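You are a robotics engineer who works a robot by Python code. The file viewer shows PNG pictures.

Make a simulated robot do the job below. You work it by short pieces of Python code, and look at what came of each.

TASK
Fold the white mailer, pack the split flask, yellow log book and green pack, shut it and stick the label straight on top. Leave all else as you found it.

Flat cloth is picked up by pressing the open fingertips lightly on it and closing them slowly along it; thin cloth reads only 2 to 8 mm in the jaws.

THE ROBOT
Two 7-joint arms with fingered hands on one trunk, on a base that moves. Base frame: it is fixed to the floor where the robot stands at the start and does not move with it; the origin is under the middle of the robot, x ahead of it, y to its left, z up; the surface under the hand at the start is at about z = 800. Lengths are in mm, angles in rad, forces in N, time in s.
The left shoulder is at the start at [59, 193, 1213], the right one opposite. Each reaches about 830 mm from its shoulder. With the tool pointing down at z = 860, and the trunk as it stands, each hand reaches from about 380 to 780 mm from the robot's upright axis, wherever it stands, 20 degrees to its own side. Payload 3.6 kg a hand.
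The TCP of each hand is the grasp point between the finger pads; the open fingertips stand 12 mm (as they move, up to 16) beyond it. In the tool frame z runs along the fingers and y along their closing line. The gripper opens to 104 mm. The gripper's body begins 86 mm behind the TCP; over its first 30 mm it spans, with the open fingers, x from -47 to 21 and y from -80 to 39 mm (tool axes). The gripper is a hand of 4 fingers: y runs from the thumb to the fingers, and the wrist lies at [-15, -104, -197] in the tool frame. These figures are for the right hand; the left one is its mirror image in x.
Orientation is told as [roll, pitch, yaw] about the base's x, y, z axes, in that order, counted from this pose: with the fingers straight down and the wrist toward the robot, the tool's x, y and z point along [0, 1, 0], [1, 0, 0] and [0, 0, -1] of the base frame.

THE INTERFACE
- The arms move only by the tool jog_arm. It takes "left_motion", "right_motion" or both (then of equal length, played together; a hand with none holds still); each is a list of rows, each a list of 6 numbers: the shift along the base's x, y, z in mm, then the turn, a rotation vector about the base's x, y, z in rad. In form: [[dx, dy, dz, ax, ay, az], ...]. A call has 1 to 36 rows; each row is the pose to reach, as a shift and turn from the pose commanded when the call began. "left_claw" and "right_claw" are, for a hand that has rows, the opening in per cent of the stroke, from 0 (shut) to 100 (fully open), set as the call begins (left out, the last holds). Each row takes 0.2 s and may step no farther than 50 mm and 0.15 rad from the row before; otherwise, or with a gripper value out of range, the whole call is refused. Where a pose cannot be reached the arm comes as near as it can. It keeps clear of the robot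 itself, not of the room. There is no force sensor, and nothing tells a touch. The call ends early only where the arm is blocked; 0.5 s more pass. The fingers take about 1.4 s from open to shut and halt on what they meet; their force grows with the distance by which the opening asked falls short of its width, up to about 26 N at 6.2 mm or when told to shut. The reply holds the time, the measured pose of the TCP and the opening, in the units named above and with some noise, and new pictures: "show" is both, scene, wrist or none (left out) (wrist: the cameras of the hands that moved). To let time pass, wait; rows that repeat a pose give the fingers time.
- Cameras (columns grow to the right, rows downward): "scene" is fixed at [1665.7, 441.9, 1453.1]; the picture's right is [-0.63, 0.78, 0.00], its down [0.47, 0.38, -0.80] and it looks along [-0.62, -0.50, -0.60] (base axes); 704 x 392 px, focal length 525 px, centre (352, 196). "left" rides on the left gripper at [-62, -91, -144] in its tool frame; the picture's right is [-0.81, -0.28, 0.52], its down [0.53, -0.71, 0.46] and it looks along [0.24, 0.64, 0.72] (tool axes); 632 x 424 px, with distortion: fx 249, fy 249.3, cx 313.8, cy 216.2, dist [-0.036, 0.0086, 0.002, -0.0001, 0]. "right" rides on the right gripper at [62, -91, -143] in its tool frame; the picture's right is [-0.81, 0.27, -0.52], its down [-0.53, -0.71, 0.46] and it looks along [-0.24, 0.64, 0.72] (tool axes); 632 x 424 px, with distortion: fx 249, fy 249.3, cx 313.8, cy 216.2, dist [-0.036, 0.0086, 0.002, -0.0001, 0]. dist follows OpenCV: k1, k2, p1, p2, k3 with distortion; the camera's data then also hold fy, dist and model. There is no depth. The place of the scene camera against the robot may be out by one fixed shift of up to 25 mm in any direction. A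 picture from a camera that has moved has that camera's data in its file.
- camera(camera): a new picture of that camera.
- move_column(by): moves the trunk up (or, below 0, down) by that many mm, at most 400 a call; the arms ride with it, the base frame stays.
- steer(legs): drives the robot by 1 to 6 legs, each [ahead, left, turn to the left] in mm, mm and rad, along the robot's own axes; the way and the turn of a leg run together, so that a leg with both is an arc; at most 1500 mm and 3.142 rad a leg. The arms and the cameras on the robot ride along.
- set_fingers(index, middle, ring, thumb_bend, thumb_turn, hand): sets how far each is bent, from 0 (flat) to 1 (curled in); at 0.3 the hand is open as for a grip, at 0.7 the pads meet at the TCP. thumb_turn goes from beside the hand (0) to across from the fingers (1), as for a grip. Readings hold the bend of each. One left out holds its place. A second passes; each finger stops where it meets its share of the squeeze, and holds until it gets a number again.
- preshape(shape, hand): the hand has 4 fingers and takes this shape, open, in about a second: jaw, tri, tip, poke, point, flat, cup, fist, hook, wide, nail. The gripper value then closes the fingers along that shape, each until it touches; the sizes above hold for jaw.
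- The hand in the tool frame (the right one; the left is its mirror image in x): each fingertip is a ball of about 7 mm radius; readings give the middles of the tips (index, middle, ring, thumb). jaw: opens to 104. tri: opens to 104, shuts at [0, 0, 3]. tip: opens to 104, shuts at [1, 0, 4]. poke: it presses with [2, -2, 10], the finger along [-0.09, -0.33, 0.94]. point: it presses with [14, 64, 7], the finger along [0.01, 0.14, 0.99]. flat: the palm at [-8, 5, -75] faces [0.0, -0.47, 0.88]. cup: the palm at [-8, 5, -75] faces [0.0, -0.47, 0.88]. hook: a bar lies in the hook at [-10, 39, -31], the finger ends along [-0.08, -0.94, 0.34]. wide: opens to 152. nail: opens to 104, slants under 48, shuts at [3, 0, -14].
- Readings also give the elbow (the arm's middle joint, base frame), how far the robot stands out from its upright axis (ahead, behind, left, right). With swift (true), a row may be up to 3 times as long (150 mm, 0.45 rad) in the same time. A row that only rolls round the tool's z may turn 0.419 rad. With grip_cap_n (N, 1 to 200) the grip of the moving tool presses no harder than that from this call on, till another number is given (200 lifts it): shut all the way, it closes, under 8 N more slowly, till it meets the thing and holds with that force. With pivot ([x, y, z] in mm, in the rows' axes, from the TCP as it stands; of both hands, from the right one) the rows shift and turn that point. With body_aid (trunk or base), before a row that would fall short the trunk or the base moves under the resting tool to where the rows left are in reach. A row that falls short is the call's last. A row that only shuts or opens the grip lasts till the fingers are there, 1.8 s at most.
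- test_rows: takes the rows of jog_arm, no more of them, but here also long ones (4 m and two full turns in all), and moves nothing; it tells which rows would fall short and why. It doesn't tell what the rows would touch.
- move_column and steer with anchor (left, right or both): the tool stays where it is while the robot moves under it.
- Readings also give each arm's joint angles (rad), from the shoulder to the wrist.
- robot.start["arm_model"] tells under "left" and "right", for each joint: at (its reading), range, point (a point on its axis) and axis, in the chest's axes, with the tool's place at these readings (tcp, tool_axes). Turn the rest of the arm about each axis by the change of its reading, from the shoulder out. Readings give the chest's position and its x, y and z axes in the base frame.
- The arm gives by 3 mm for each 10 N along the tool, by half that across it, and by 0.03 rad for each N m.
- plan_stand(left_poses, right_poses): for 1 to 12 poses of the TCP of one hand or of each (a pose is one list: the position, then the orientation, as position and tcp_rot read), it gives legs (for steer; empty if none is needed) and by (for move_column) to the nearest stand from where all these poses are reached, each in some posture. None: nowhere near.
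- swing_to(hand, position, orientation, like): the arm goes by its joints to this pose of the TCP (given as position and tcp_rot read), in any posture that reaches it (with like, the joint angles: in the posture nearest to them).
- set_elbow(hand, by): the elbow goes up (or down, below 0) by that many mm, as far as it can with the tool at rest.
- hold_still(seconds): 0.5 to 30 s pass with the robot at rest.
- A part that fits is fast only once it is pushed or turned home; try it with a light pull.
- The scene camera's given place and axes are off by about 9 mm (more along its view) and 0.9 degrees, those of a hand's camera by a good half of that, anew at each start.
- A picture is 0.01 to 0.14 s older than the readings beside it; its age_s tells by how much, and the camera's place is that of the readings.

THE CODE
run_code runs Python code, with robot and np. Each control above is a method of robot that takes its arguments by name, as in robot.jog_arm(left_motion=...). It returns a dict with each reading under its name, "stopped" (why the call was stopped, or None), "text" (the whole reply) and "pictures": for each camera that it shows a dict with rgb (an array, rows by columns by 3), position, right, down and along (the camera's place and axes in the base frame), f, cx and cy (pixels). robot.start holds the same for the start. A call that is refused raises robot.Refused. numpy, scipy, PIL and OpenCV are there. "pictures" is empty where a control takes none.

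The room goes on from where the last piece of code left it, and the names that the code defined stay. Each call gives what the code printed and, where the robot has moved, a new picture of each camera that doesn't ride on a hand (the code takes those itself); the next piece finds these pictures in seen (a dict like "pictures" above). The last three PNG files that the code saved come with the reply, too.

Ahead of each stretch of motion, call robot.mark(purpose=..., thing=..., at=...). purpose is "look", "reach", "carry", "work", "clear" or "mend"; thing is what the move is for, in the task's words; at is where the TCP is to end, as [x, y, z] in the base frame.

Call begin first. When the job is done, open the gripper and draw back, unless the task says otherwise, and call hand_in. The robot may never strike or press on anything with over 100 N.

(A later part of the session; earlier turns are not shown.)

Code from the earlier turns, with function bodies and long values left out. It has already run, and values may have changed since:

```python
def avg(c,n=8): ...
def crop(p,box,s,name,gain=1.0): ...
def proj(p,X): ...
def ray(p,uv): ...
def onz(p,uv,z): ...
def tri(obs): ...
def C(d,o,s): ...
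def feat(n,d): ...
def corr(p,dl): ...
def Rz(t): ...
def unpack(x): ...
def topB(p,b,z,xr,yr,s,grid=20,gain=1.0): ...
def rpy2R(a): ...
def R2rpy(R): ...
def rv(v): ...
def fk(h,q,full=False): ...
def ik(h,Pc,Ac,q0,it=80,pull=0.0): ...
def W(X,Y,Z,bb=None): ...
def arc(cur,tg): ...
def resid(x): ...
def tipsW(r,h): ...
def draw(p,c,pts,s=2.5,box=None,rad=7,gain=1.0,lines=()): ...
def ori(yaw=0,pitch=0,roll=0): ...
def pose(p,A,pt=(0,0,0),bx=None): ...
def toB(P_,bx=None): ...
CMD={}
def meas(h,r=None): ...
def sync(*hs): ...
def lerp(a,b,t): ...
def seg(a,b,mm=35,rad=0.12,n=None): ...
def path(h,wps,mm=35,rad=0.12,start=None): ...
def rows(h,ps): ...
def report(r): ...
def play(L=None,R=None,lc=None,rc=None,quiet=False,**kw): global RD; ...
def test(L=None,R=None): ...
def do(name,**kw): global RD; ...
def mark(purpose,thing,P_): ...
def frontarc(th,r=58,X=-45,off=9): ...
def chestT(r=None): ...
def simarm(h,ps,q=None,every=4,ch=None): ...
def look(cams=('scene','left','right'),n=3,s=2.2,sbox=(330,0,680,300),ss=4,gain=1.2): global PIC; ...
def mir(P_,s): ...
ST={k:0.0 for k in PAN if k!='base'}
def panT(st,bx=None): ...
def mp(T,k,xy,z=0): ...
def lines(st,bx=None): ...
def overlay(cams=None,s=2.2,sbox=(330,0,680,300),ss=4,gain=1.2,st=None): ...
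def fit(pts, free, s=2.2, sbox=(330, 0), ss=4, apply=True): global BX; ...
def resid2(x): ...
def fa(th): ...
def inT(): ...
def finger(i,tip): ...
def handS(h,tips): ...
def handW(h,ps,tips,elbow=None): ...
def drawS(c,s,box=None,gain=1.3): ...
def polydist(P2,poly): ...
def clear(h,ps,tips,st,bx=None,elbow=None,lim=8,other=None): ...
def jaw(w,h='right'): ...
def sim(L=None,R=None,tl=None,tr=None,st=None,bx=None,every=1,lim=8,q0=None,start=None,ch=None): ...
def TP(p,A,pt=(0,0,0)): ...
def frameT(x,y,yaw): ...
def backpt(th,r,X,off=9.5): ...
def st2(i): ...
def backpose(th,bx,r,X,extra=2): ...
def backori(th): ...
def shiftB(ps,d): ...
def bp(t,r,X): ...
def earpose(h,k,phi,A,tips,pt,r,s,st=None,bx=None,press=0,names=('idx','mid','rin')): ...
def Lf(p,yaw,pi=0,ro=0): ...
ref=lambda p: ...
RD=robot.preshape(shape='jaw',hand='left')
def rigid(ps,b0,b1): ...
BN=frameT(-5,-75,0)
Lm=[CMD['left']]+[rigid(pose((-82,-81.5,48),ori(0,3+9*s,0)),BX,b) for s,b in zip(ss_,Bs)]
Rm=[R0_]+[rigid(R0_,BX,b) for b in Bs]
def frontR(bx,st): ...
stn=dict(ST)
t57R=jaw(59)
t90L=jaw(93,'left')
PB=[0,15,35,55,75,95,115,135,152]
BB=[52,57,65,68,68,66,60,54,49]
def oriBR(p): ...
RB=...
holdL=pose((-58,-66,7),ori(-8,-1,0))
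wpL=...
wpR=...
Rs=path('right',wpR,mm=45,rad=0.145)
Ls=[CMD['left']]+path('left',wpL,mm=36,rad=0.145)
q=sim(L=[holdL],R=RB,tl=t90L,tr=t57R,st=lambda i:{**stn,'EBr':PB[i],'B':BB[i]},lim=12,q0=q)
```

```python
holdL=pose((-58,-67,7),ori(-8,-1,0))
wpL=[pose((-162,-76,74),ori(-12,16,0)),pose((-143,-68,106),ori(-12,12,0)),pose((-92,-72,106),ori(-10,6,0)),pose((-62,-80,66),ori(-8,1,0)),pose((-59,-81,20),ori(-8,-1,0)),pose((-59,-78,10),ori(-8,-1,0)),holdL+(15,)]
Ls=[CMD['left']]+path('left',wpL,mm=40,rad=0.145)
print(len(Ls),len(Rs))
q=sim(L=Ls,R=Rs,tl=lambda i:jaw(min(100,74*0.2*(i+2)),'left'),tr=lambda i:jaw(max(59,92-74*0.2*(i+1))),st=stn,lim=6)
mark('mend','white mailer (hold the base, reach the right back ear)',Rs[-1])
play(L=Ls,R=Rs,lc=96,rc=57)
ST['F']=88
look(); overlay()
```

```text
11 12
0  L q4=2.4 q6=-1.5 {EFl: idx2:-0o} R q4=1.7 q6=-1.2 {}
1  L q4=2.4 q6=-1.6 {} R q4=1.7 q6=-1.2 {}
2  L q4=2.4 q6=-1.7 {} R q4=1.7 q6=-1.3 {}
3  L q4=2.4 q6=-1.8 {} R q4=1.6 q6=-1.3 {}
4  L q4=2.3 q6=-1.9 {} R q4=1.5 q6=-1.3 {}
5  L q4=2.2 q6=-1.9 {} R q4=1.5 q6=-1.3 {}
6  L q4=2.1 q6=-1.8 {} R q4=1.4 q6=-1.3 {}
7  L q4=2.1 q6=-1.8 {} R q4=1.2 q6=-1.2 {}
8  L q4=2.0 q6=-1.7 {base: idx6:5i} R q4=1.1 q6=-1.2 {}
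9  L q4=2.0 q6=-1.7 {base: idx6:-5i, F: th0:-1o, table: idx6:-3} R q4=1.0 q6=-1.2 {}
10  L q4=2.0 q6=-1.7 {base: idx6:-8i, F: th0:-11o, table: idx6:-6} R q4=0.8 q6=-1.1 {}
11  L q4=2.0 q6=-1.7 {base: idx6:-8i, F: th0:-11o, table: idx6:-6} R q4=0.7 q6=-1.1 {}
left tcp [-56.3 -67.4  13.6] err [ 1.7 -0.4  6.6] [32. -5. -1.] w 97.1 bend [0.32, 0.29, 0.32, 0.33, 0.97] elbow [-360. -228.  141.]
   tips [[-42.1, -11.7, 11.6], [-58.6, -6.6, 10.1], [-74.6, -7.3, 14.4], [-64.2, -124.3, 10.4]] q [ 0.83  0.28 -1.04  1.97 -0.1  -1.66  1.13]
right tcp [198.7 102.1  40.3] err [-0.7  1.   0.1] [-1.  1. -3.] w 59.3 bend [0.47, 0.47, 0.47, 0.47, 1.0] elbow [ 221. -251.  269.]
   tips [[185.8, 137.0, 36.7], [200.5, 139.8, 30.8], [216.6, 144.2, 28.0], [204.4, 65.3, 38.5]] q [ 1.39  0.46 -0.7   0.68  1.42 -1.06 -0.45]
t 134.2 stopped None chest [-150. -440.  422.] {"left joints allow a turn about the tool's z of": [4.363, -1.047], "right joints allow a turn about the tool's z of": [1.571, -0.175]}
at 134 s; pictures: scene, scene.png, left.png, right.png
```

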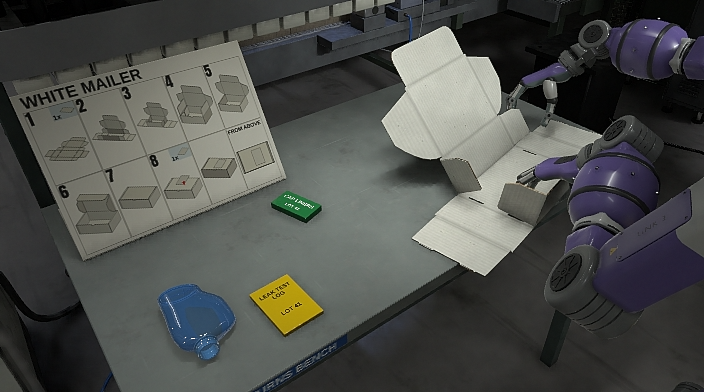

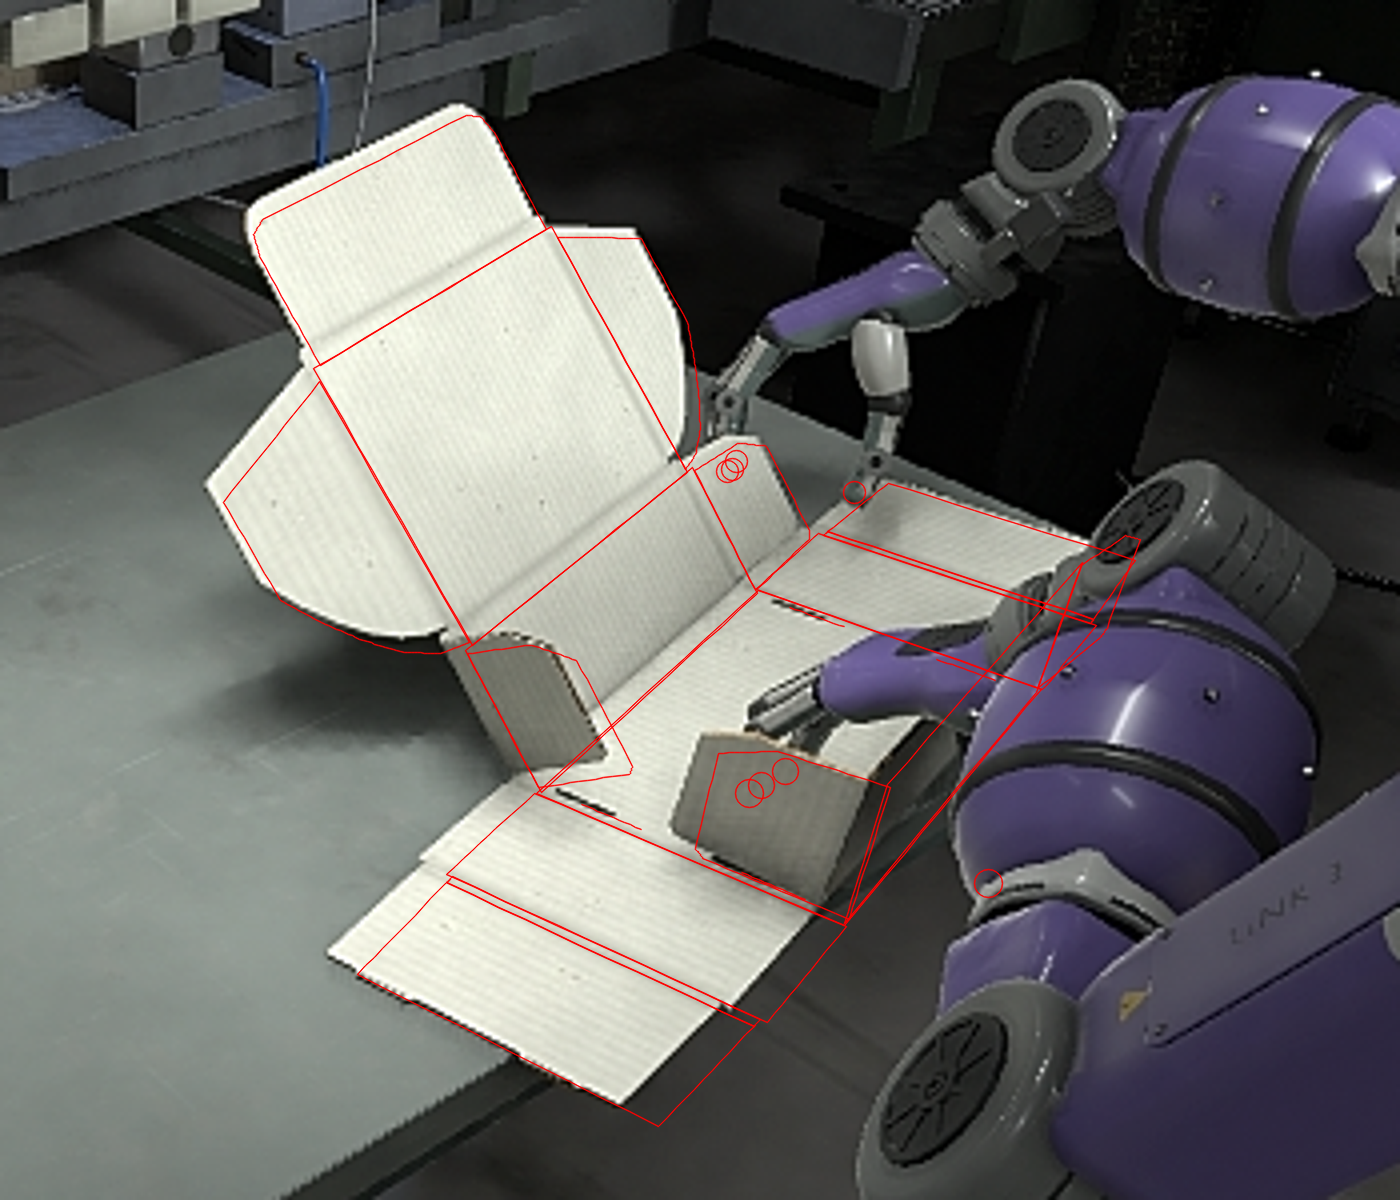

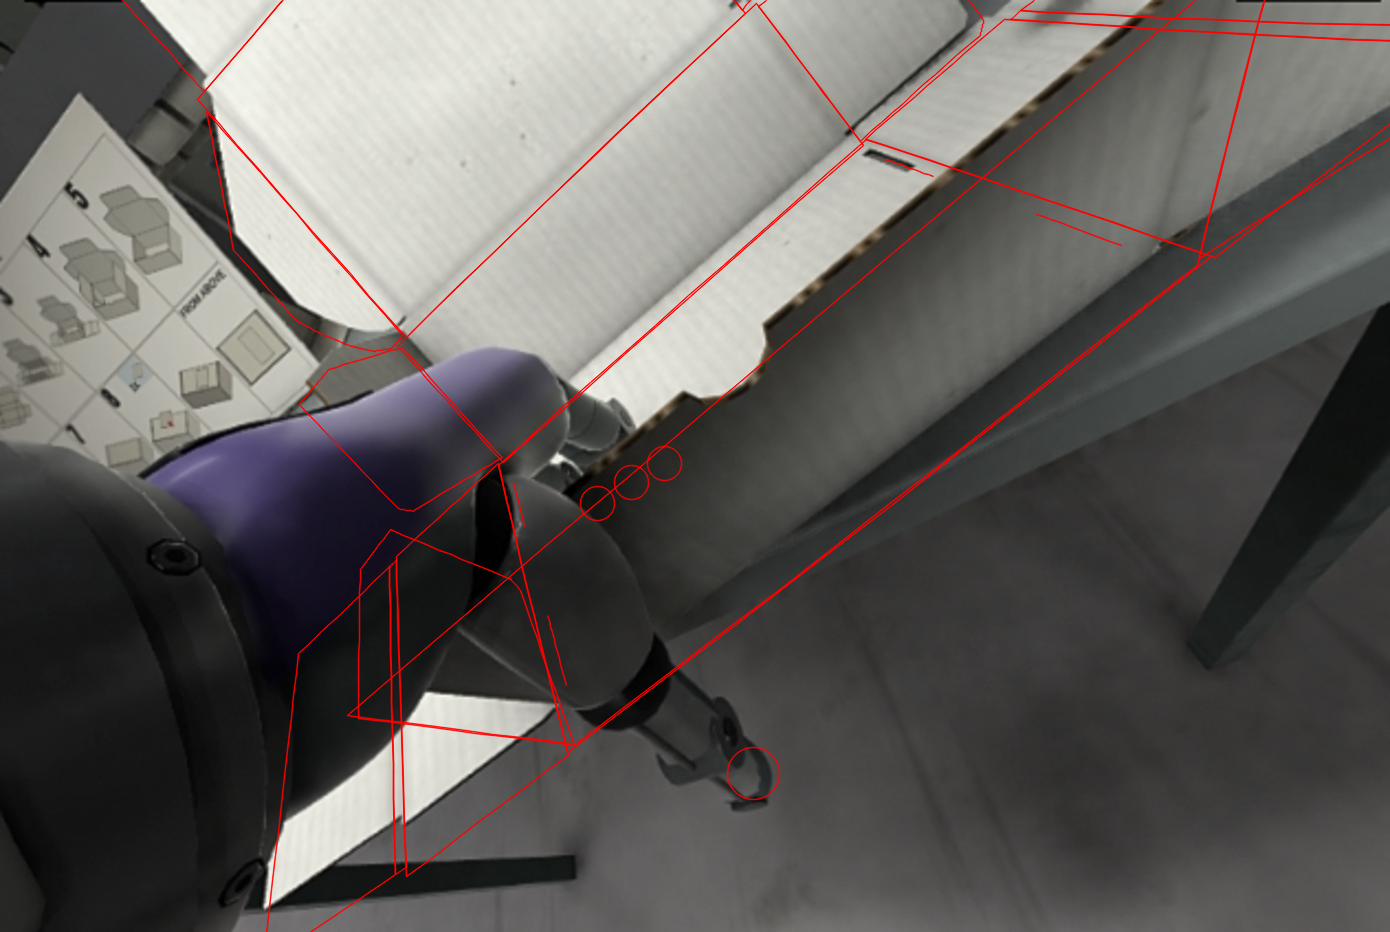

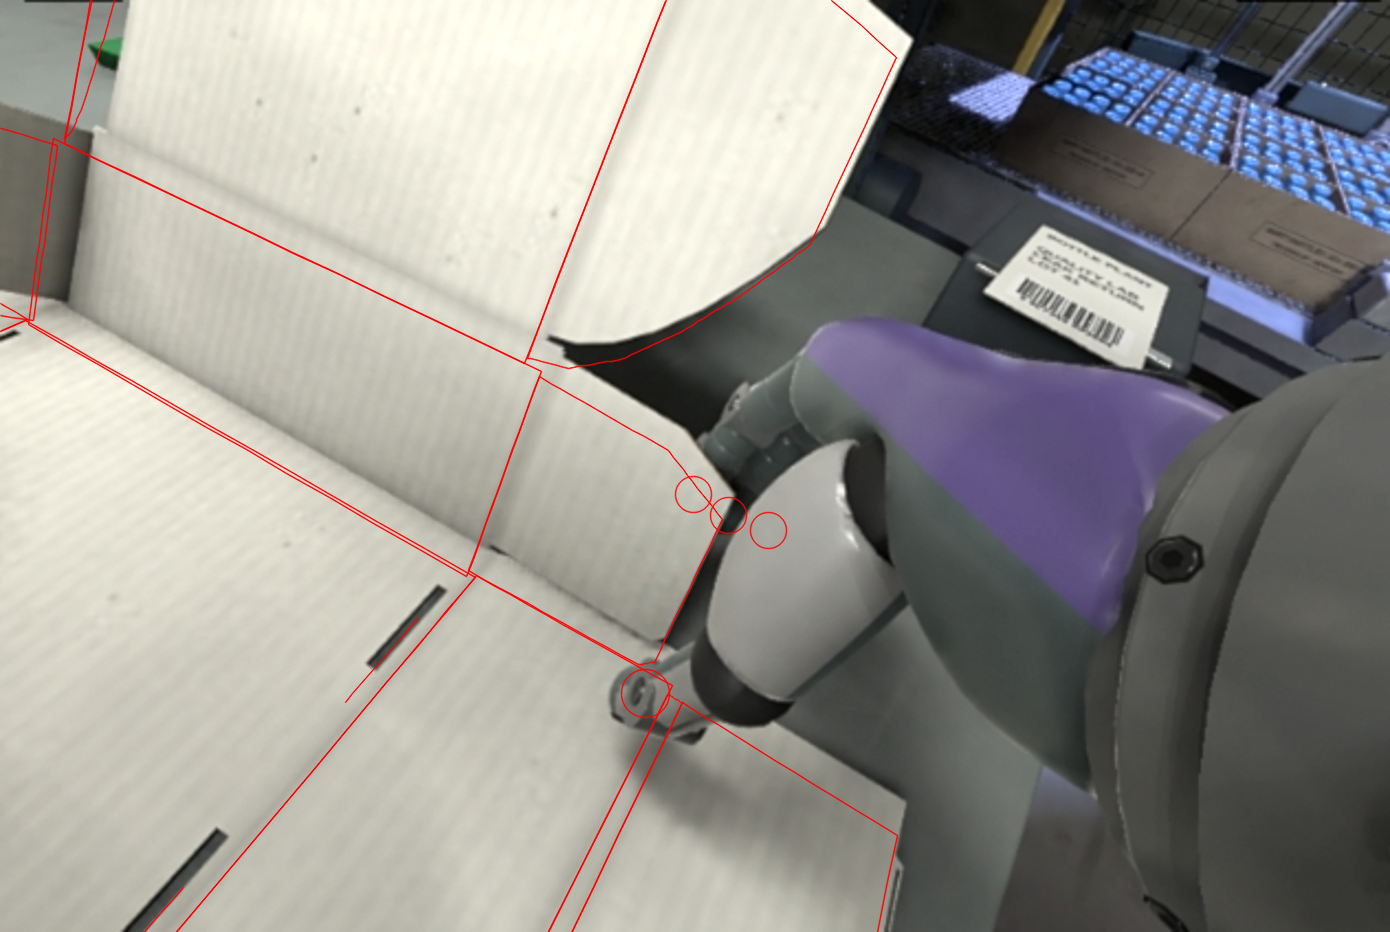

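```python
fit([('scene','Il',(-297.5,75.8),(327,954)),('scene','Il',(-297.5,-75.8),(622,1104)),('scene','Ol',(-210,83),(418,858)),
     ('scene','Wl',(-189.1,291.9),(204,484)),('scene','L',(-116.5,325),(301,353)),('scene','L',(116.5,325),(542,216)),('scene','Wr',(189.1,291.9),(635,228)),('scene','B',(-123.2,165),(441,630)),('scene','EBl',(-200.8,89),(607,750)),('scene','EBl',(-200.8,146.8),(551,645)),
     ('scene','EFl',(-200.8,-146.8),(701,734)),('scene','EFl',(-200.8,-89),(671,826)),('right','Ir',(297.5,75.8),(906,801)),('right','EBr',(175.1,159.5),(685,427)),('right','EBr',(200.8,146.8),(735,494)),('right','B',(123.2,165),(562,347)),('right','B',(-123.2,165),(95,128)),('right','Wr',(189.1,291.9),(913,41)),('left','F',(123.2,-82),(1160,245)),('left','Il',(-297.5,-75.8),(265,908))],['x','y','yaw','B','EBl','F','EFl','EBr'])
inT(); report(RD); overlay(['scene','right'])
```

```text
{'x': 0.1, 'y': 15.3, 'yaw': -0.6, 'B': 52.6, 'EBl': 77.4, 'F': 83.2, 'EFl': 87.0, 'EBr': 4.2} res [0.8 1.4 0.3 0.1 0.8 0.7 1.3 1.9 0.7 1.1 0.2 0.7 0.7 0.9 1.9 2.5 1.  1.1 5.4 2.7]
box in table frame [ 34.3 -20.6   0. ] 12.5
left tcp [-55.5 -83.4  13.6] err [ 1.7 -0.4  6.6] [32. -4. -1.] w 97.1 bend [0.32, 0.29, 0.32, 0.33, 0.97] elbow [-357. -248.  141.]
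   tips [[-41.8, -27.5, 11.6], [-58.4, -22.6, 10.1], [-74.4, -23.4, 14.4], [-62.7, -140.4, 10.4]] q [ 0.83  0.28 -1.04  1.97 -0.1  -1.66  1.13]
right tcp [197.6  89.   40.3] err [-0.7  1.   0.1] [-1.  1. -3.] w 59.3 bend [0.47, 0.47, 0.47, 0.47, 1.0] elbow [ 224. -263.  269.]
   tips [[184.4, 123.7, 36.7], [199.1, 126.7, 30.8], [215.1, 131.2, 28.0], [203.8, 52.2, 38.5]] q [ 1.39  0.46 -0.7   0.68  1.42 -1.06 -0.45]
t 134.2 stopped None chest [-145. -457.  422.] {"left joints allow a turn about the tool's z of": [4.363, -1.047], "right joints allow a turn about the tool's z of": [1.571, -0.175]}
at 134 s; pictures: scene.png, right.png
```

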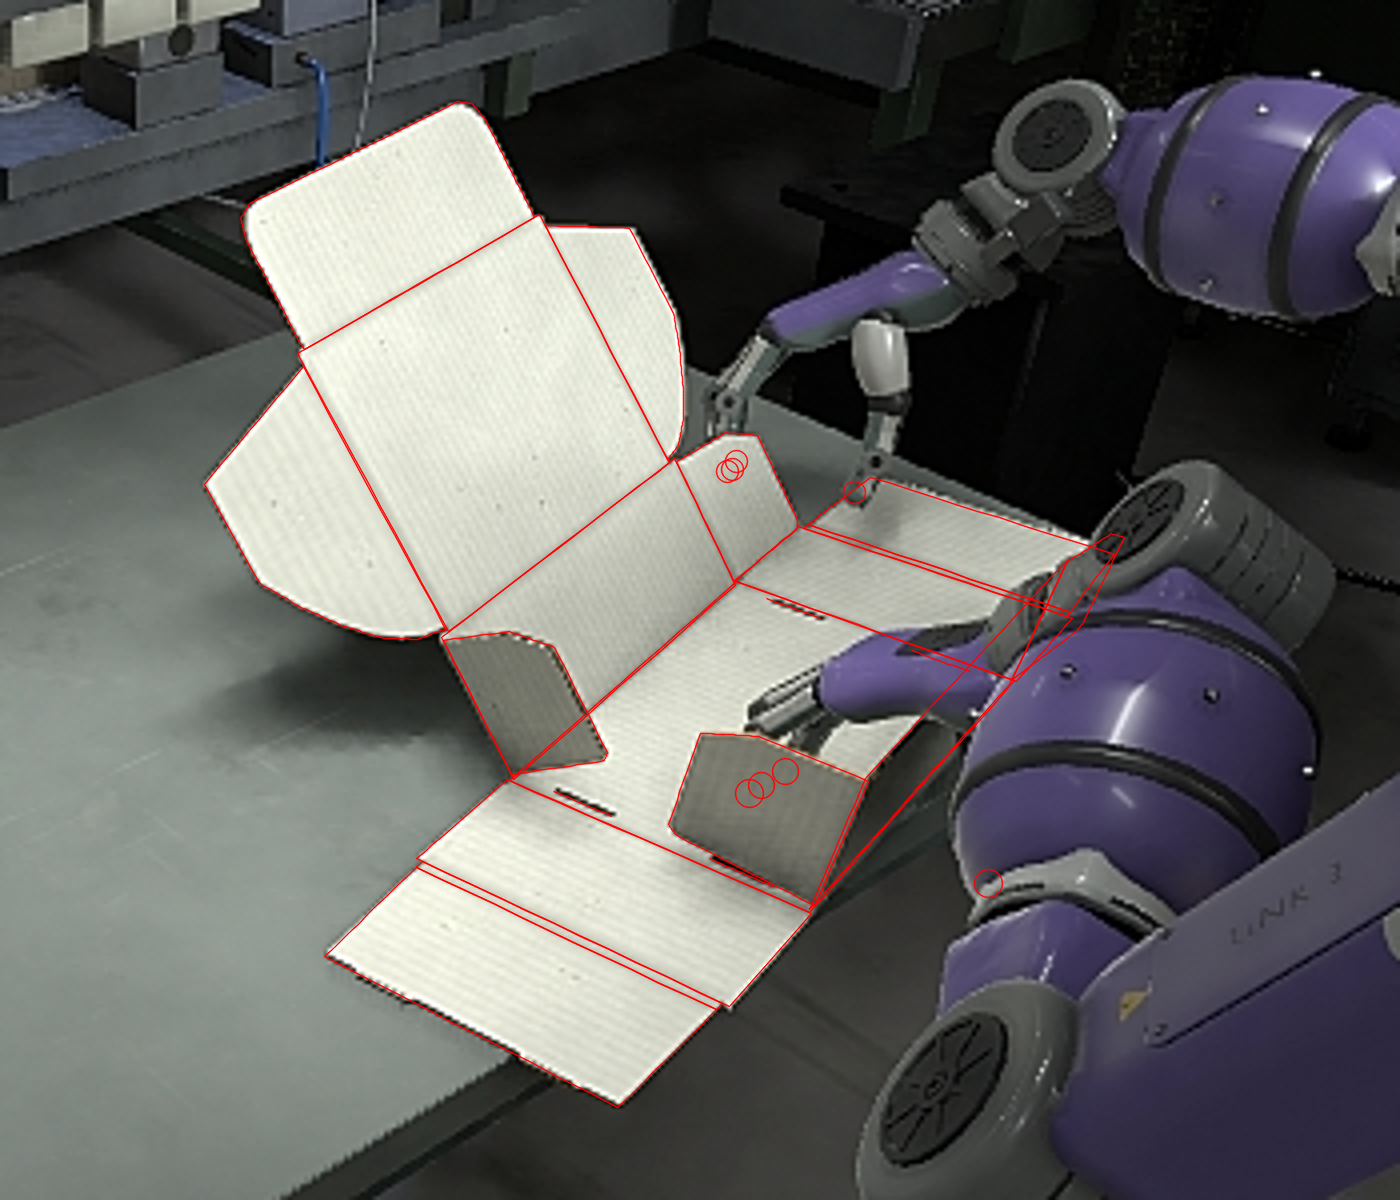

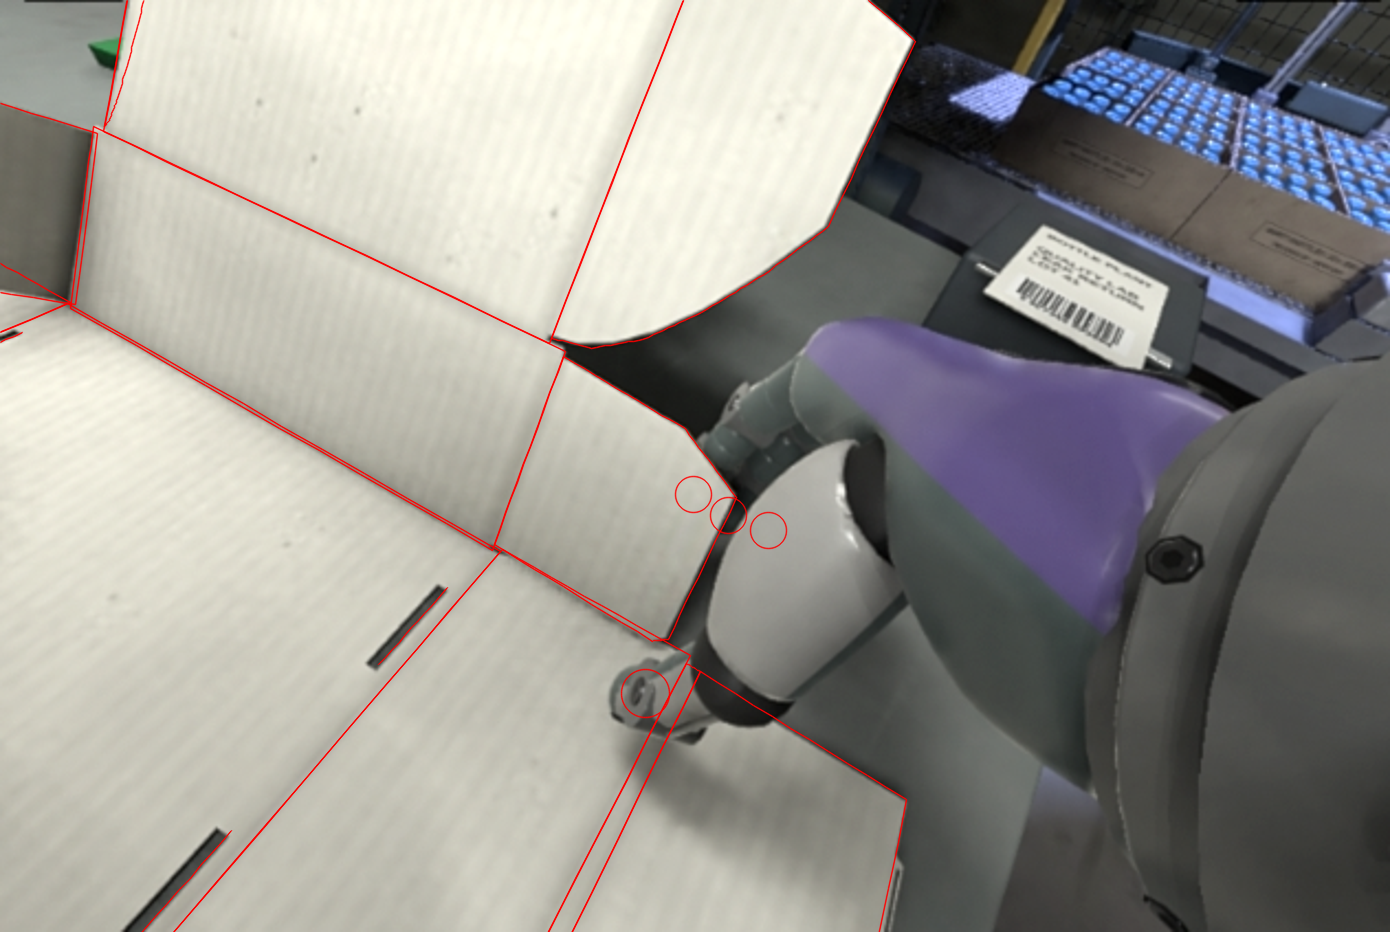

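```python
stn=dict(ST)
PB=[15,35,55,75,95,115,135,154]; BB=[57,65,68,68,66,60,53,48]
def oriBR(p): return ori(np.interp(p,[0,55,95,154],[10,12,20,28]),np.interp(p,[0,55,95,154],[-2,0,5,12]),np.interp(p,[0,55,95,154],[22,22,16,6]))
RB=[earpose('right','EBr',p,oriBR(p),t57R,t57R[0],np.interp(p,[0,55,152],[61,60,60]),np.interp(p,[0,55,152],[48,44,36]),{**stn,'B':b}) for p,b in zip(PB,BB)]
hl=(CMD['left'][0]+np.array([0,0,-3.]),CMD['left'][1])
q=sim(L=[hl],R=RB,tr=t57R,st=lambda i:{**stn,'EBr':PB[i],'B':BB[i]},lim=10)
Rs=[CMD['right']]+path('right',RB,mm=30,rad=0.12)
print(len(Rs)); test(L=[hl],R=Rs)
```

```text
0  L q4=1.9 q6=-1.6 {base: idx6:-7o, F: palm:-0i, table: mid6:-8} R q4=0.9 q6=-1.1 {EBr: idx3:-0o}
1  L q4=1.9 q6=-1.6 {base: idx6:-7o, F: palm:-0i, table: mid6:-8} R q4=1.1 q6=-1.1 {EBr: idx6:-0o}
2  L q4=1.9 q6=-1.6 {base: idx6:-7o, F: palm:-0i, table: mid6:-8} R q4=1.3 q6=-1.0 {EBr: idx6:-0o}
3  L q4=1.9 q6=-1.6 {base: idx6:-7o, F: palm:-0i, table: mid6:-8} R q4=1.4 q6=-1.0 {EBr: idx6:-1o}
4  L q4=1.9 q6=-1.6 {base: idx6:-7o, F: palm:-0i, table: mid6:-8} R q4=1.5 q6=-1.0 {EBr: idx6:-0o}
5  L q4=1.9 q6=-1.6 {base: idx6:-7o, F: palm:-0i, table: mid6:-8} R q4=1.5 q6=-0.9 {EBr: idx6:-0o}
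6  L q4=1.9 q6=-1.6 {base: idx6:-7o, F: palm:-0i, table: mid6:-8} R q4=1.5 q6=-0.9 {EBr: idx6:-0o}
7  L q4=1.9 q6=-1.6 {base: idx6:-7o, F: palm:-0i, table: mid6:-8} R q4=1.4 q6=-0.8 {EBr: mid6:-0o}
10
test: every row is in reach
left fingertips at the last pose, as now bent (base frame): [[799.0, 172.0, 800.0], [816.0, 165.0, 799.0], [832.0, 166.0, 803.0], [823.0, 283.0, 803.0]]
right fingertips at the last pose, as now bent (base frame): [[678.0, 66.0, 853.0], [664.0, 57.0, 851.0], [650.0, 50.0, 853.0], [641.0, 127.0, 838.0]]
at 134 s; pictures: scene
```

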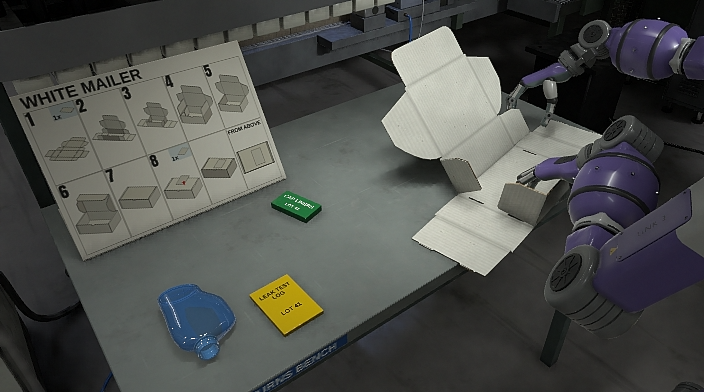

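```python
c=CMD['left']; hl=(c[0]+np.array([0,0,-1.5]),rv(c[1][:,0]*np.radians(1.2))@c[1])
mark('work','white mailer (right back ear)',Rs[-1])
play(L=[hl],R=Rs)
ST['EBr']=152; ST['B']=48
look(); overlay()
```

```text
left tcp [-54.9 -80.3  13.9] err [2.2 2.7 8.4] [46. -7. -1.] w 96.4 bend [0.32, 0.31, 0.32, 0.33, 0.97] elbow [-358. -247.  138.]
   tips [[-41.3, -24.4, 11.5], [-58.1, -21.1, 10.7], [-73.9, -20.3, 14.2], [-62.2, -137.3, 11.1]] q [ 0.84  0.27 -1.03  1.96 -0.09 -1.66  1.12]
right tcp [95.6 50.6 48.1] err [-0.4 -1.  -0.5] [-4. -1.  1.] w 59.1 bend [0.48, 0.47, 0.47, 0.47, 1.0] elbow [ 251. -342.  219.]
   tips [[72.4, 79.1, 51.4], [87.0, 88.4, 50.2], [101.1, 97.4, 52.5], [112.7, 19.1, 37.4]] q [ 1.09  0.63 -0.76  1.44  1.21 -0.82 -0.31]
t 136.7 stopped None chest [-145. -457.  422.] {"left joints allow a turn about the tool's z of": [4.189, -1.047], "right joints allow a turn about the tool's z of": [2.967, -1.222]}
at 137 s; pictures: scene, scene.png, left.png, right.png
```

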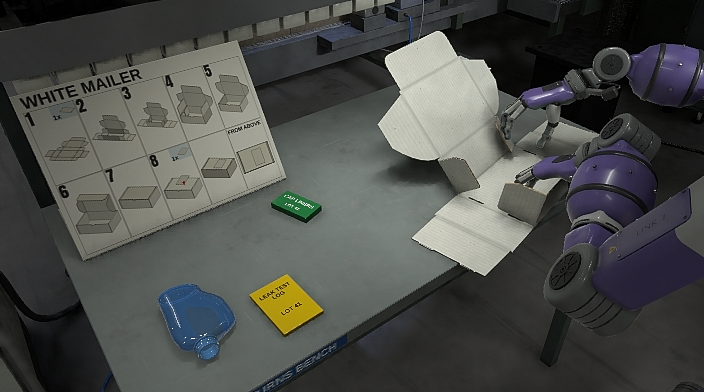

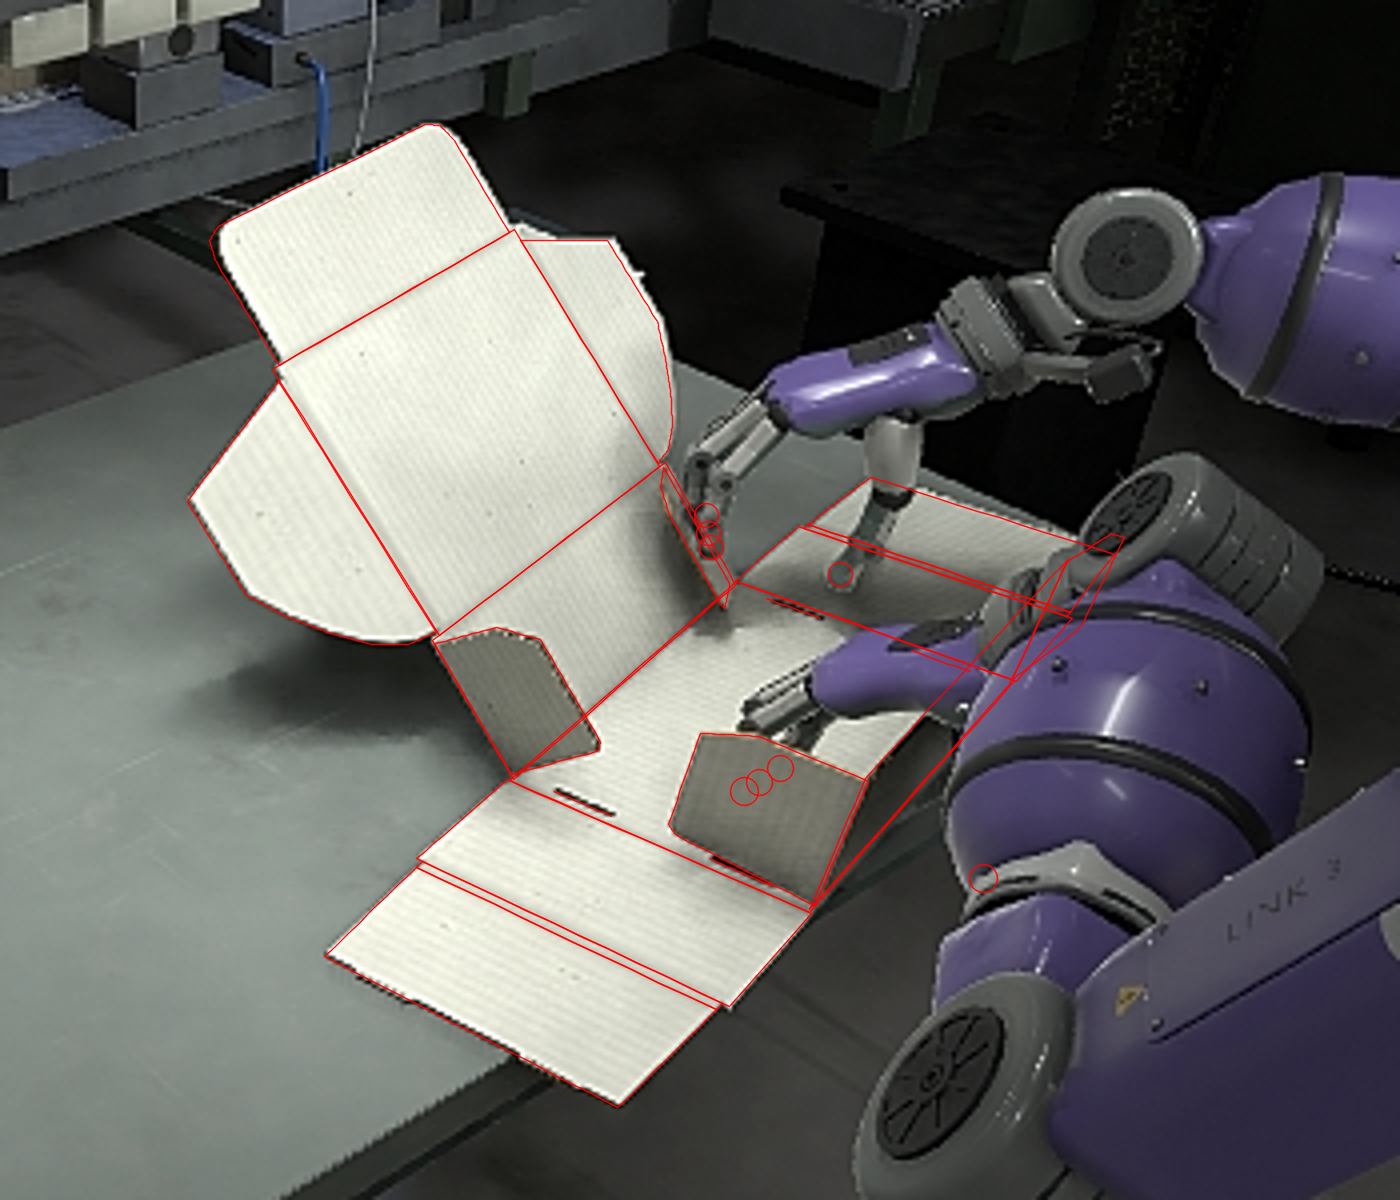

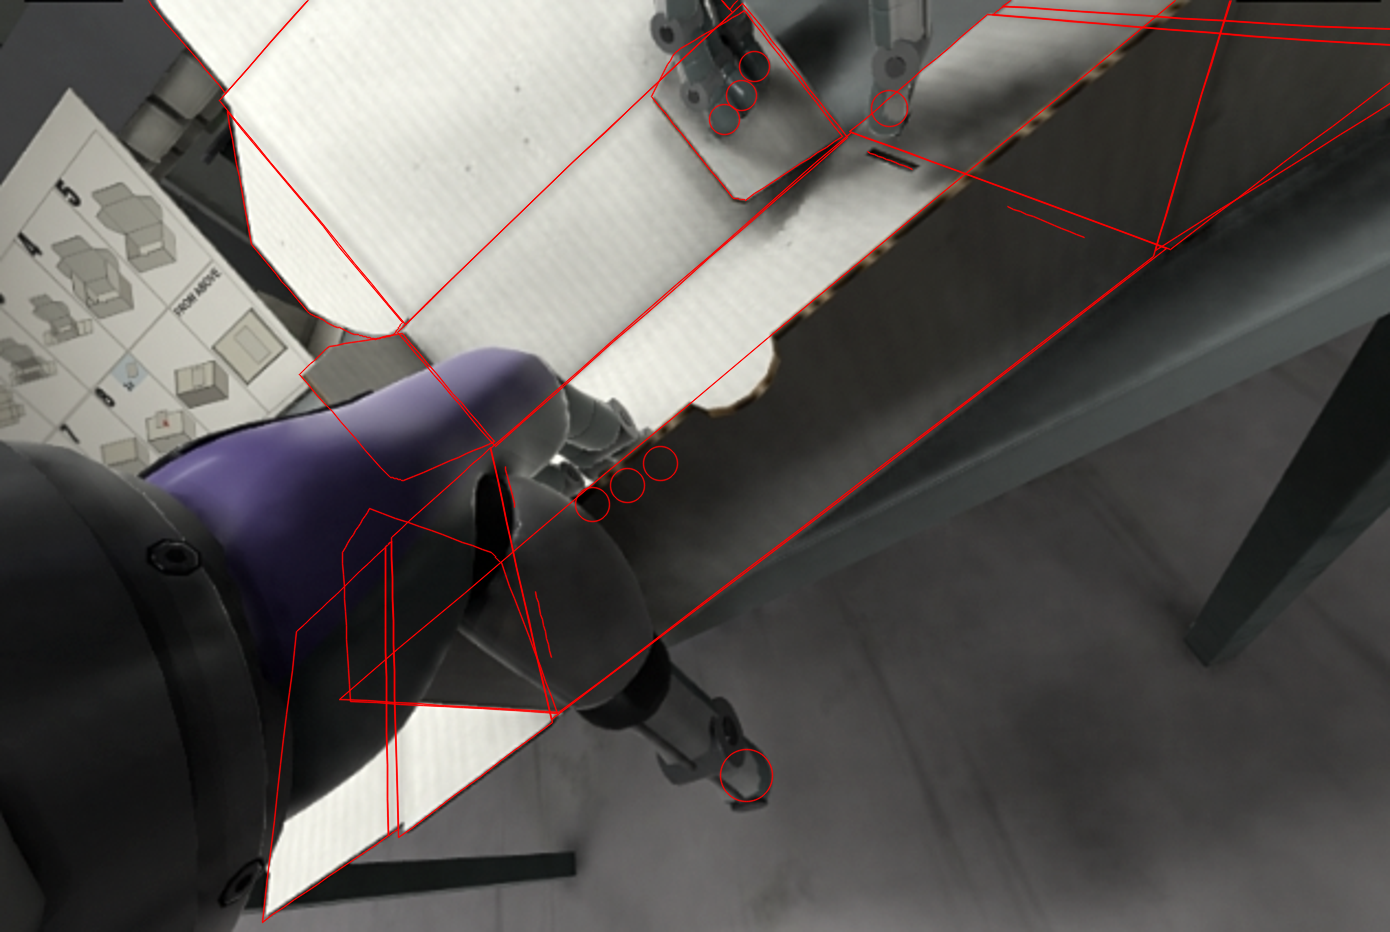

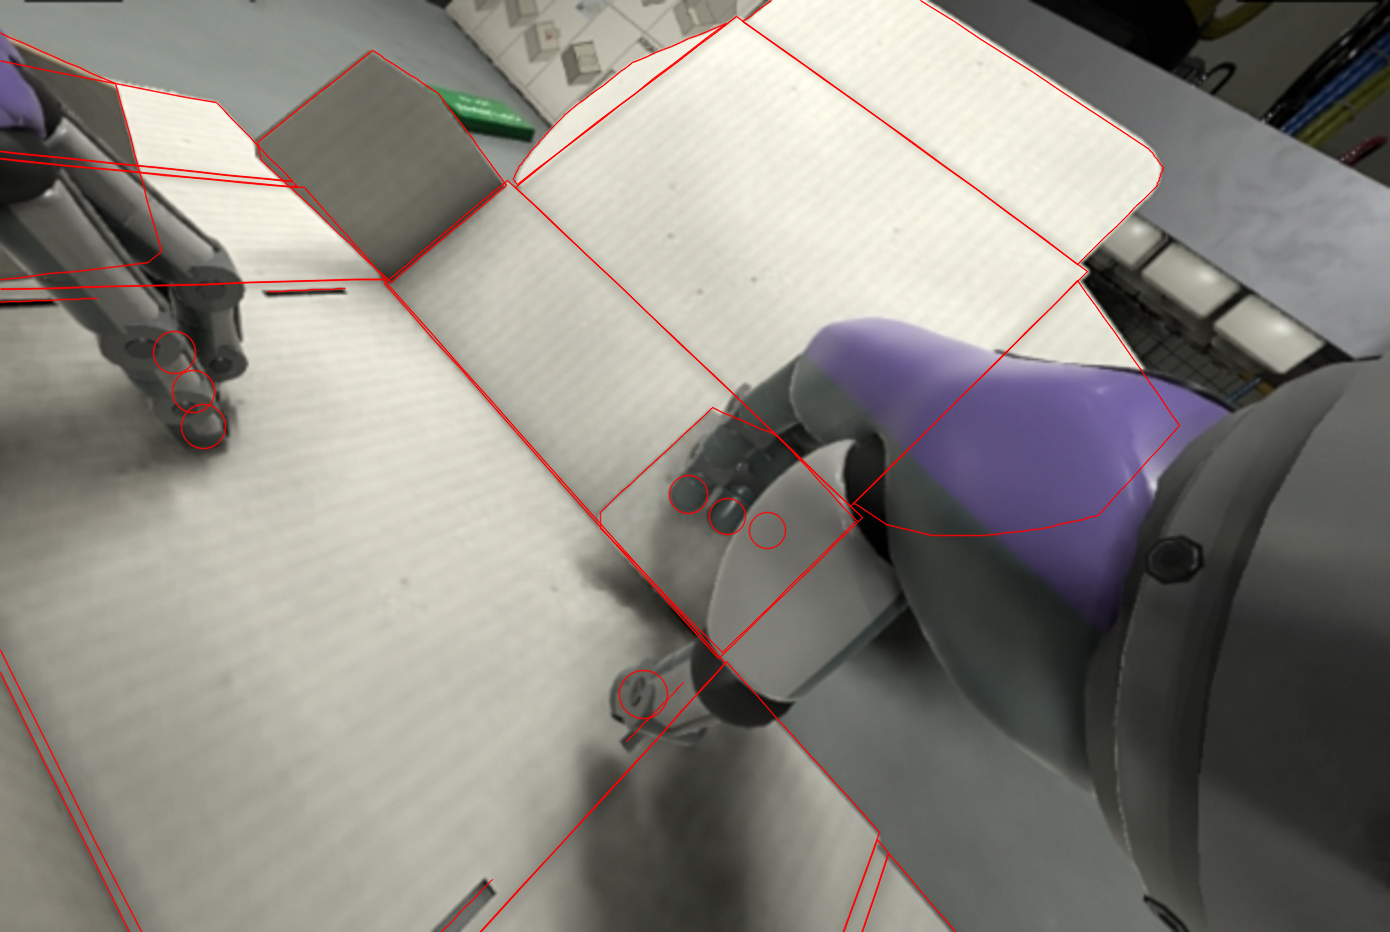

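```python
stn={**ST,'B':50,'EBr':79}
T=panT(stn); pp=toB(mp(T,'EBr',(123.2+56,82+42),-1.2)); print(pp)
grip0=pose(pp+[0,0,2],ori(97,0,-20))
wp=[pose((108,44,78),ori(42,8,0)),pose((118,42,112),ori(62,4,-10)),pose((128,42,126),ori(84,0,-18)),pose(pp+[0,-10,28],ori(95,0,-20)),grip0]
Rh=path('right',wp,mm=40,rad=0.145); print(len(Rh))
test(R=Rh)
q=sim(R=Rh,tr=t57R,st=stn,lim=10)
# the pull down
def earhold(B,phi,yaw,roll,press=0):
    T=panT({**stn,'B':B,'EBr':phi}); p=toB(mp(T,'EBr',(123.2+56,82+42),-1.2))
    return pose(p+[0,0,2-press],ori(yaw,0,roll))
KB=[(58,84,93,-22),(67,91,87,-24),(76,98,81,-26),(85,105,75,-28),(92,110,70,-30)]
Rd=[earhold(*k) for k in KB]
print([toB(p[0]).round(0).tolist() for p in Rd])
q=sim(R=Rd,tr=jaw(2),st=lambda i:{**stn,'B':KB[i][0],'EBr':KB[i][1],'L':5},lim=14,q0=q)
test(R=Rh+Rd)
```

```text
[133.84  66.88  68.76]
11
test: every row is in reach
right fingertips at the last pose, as now bent (base frame): [[654.0, 89.0, 865.0], [656.0, 73.0, 871.0], [659.0, 59.0, 879.0], [582.0, 77.0, 868.0]]
0  R q4=1.4 q6=-0.9 {EBr: th5:9i}
1  R q4=1.4 q6=-1.0 {EBr: th6:6i}
2  R q4=1.4 q6=-1.0 {}
3  R q4=1.4 q6=-1.1 {}
4  R q4=1.4 q6=-1.1 {}
5  R q4=1.4 q6=-1.2 {}
6  R q4=1.4 q6=-1.2 {}
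7  R q4=1.3 q6=-1.3 {}
8  R q4=1.2 q6=-1.3 {}
9  R q4=1.1 q6=-1.4 {}
10  R q4=0.9 q6=-1.4 {}
[[129.0, 57.0, 68.0], [122.0, 47.0, 64.0], [115.0, 38.0, 57.0], [109.0, 32.0, 50.0], [104.0, 28.0, 43.0]]
0  R q4=1.1 q6=-1.3 {EBr: mid6:-1i}
1  R q4=1.3 q6=-1.1 {EBr: mid6:-1i}
2  R q4=1.4 q6=-1.0 {EBr: mid6:-1i}
3  R q4=1.5 q6=-0.9 {EBr: mid6:-1i}
4  R q4=1.6 q6=-0.8 {EBr: idx6:-1i}
test: every row is in reach
right fingertips at the last pose, as now bent (base frame): [[684.0, 109.0, 837.0], [680.0, 95.0, 845.0], [676.0, 83.0, 856.0], [615.0, 132.0, 841.0]]
at 137 s; pictures: scene
```

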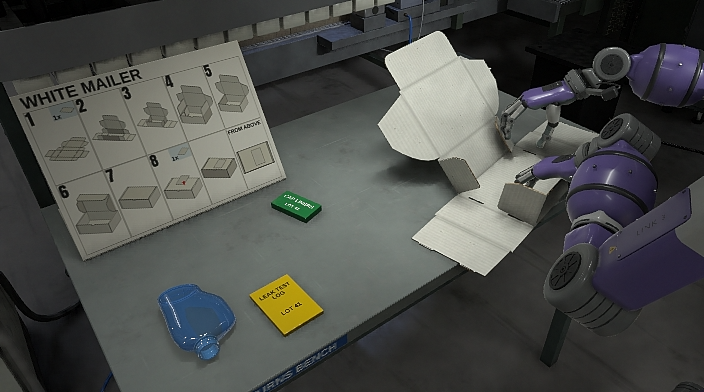

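```python
grip0=pose(pp+[0,-3,-3],ori(97,0,-20))
wp=[pose((108,44,78),ori(42,8,0)),pose((118,42,112),ori(62,4,-10)),pose((128,44,124),ori(85,0,-18)),grip0+(32,)]
Rh=path('right',wp,mm=40,rad=0.145); print(len(Rh))
mark('reach','white mailer (right back ear)',Rh[-1])
play(R=Rh)
ST.update(stn)
look(); overlay(['scene','right','left'])
```

```text
10
left tcp [-55.7 -79.1  13.7] err [1.5 3.9 8.2] [46. -5.  1.] w 96.6 bend [0.32, 0.31, 0.32, 0.33, 0.97] elbow [-358. -246.  138.]
   tips [[-42.2, -23.2, 11.3], [-60.2, -21.3, 9.8], [-74.7, -19.2, 14.1], [-62.8, -136.1, 10.9]] q [ 0.84  0.27 -1.03  1.96 -0.09 -1.66  1.12]
right tcp [132.9  64.2  65.6] err [-1.   0.3 -0.2] [-3.  6. -6.] w 59.7 bend [0.47, 0.47, 0.47, 0.47, 1.0] elbow [ 227. -266.  270.]
   tips [[96.7, 55.1, 60.0], [94.7, 71.4, 65.2], [91.4, 85.2, 74.3], [169.6, 70.1, 62.7]] q [ 1.41  0.48 -0.82  0.91  1.6  -1.37 -1.87]
t 139.2 stopped None chest [-145. -457.  422.] {"right joints allow a turn about the tool's z of": [2.618, -1.396]}
at 139 s; pictures: scene, scene.png, right.png, left.png
```

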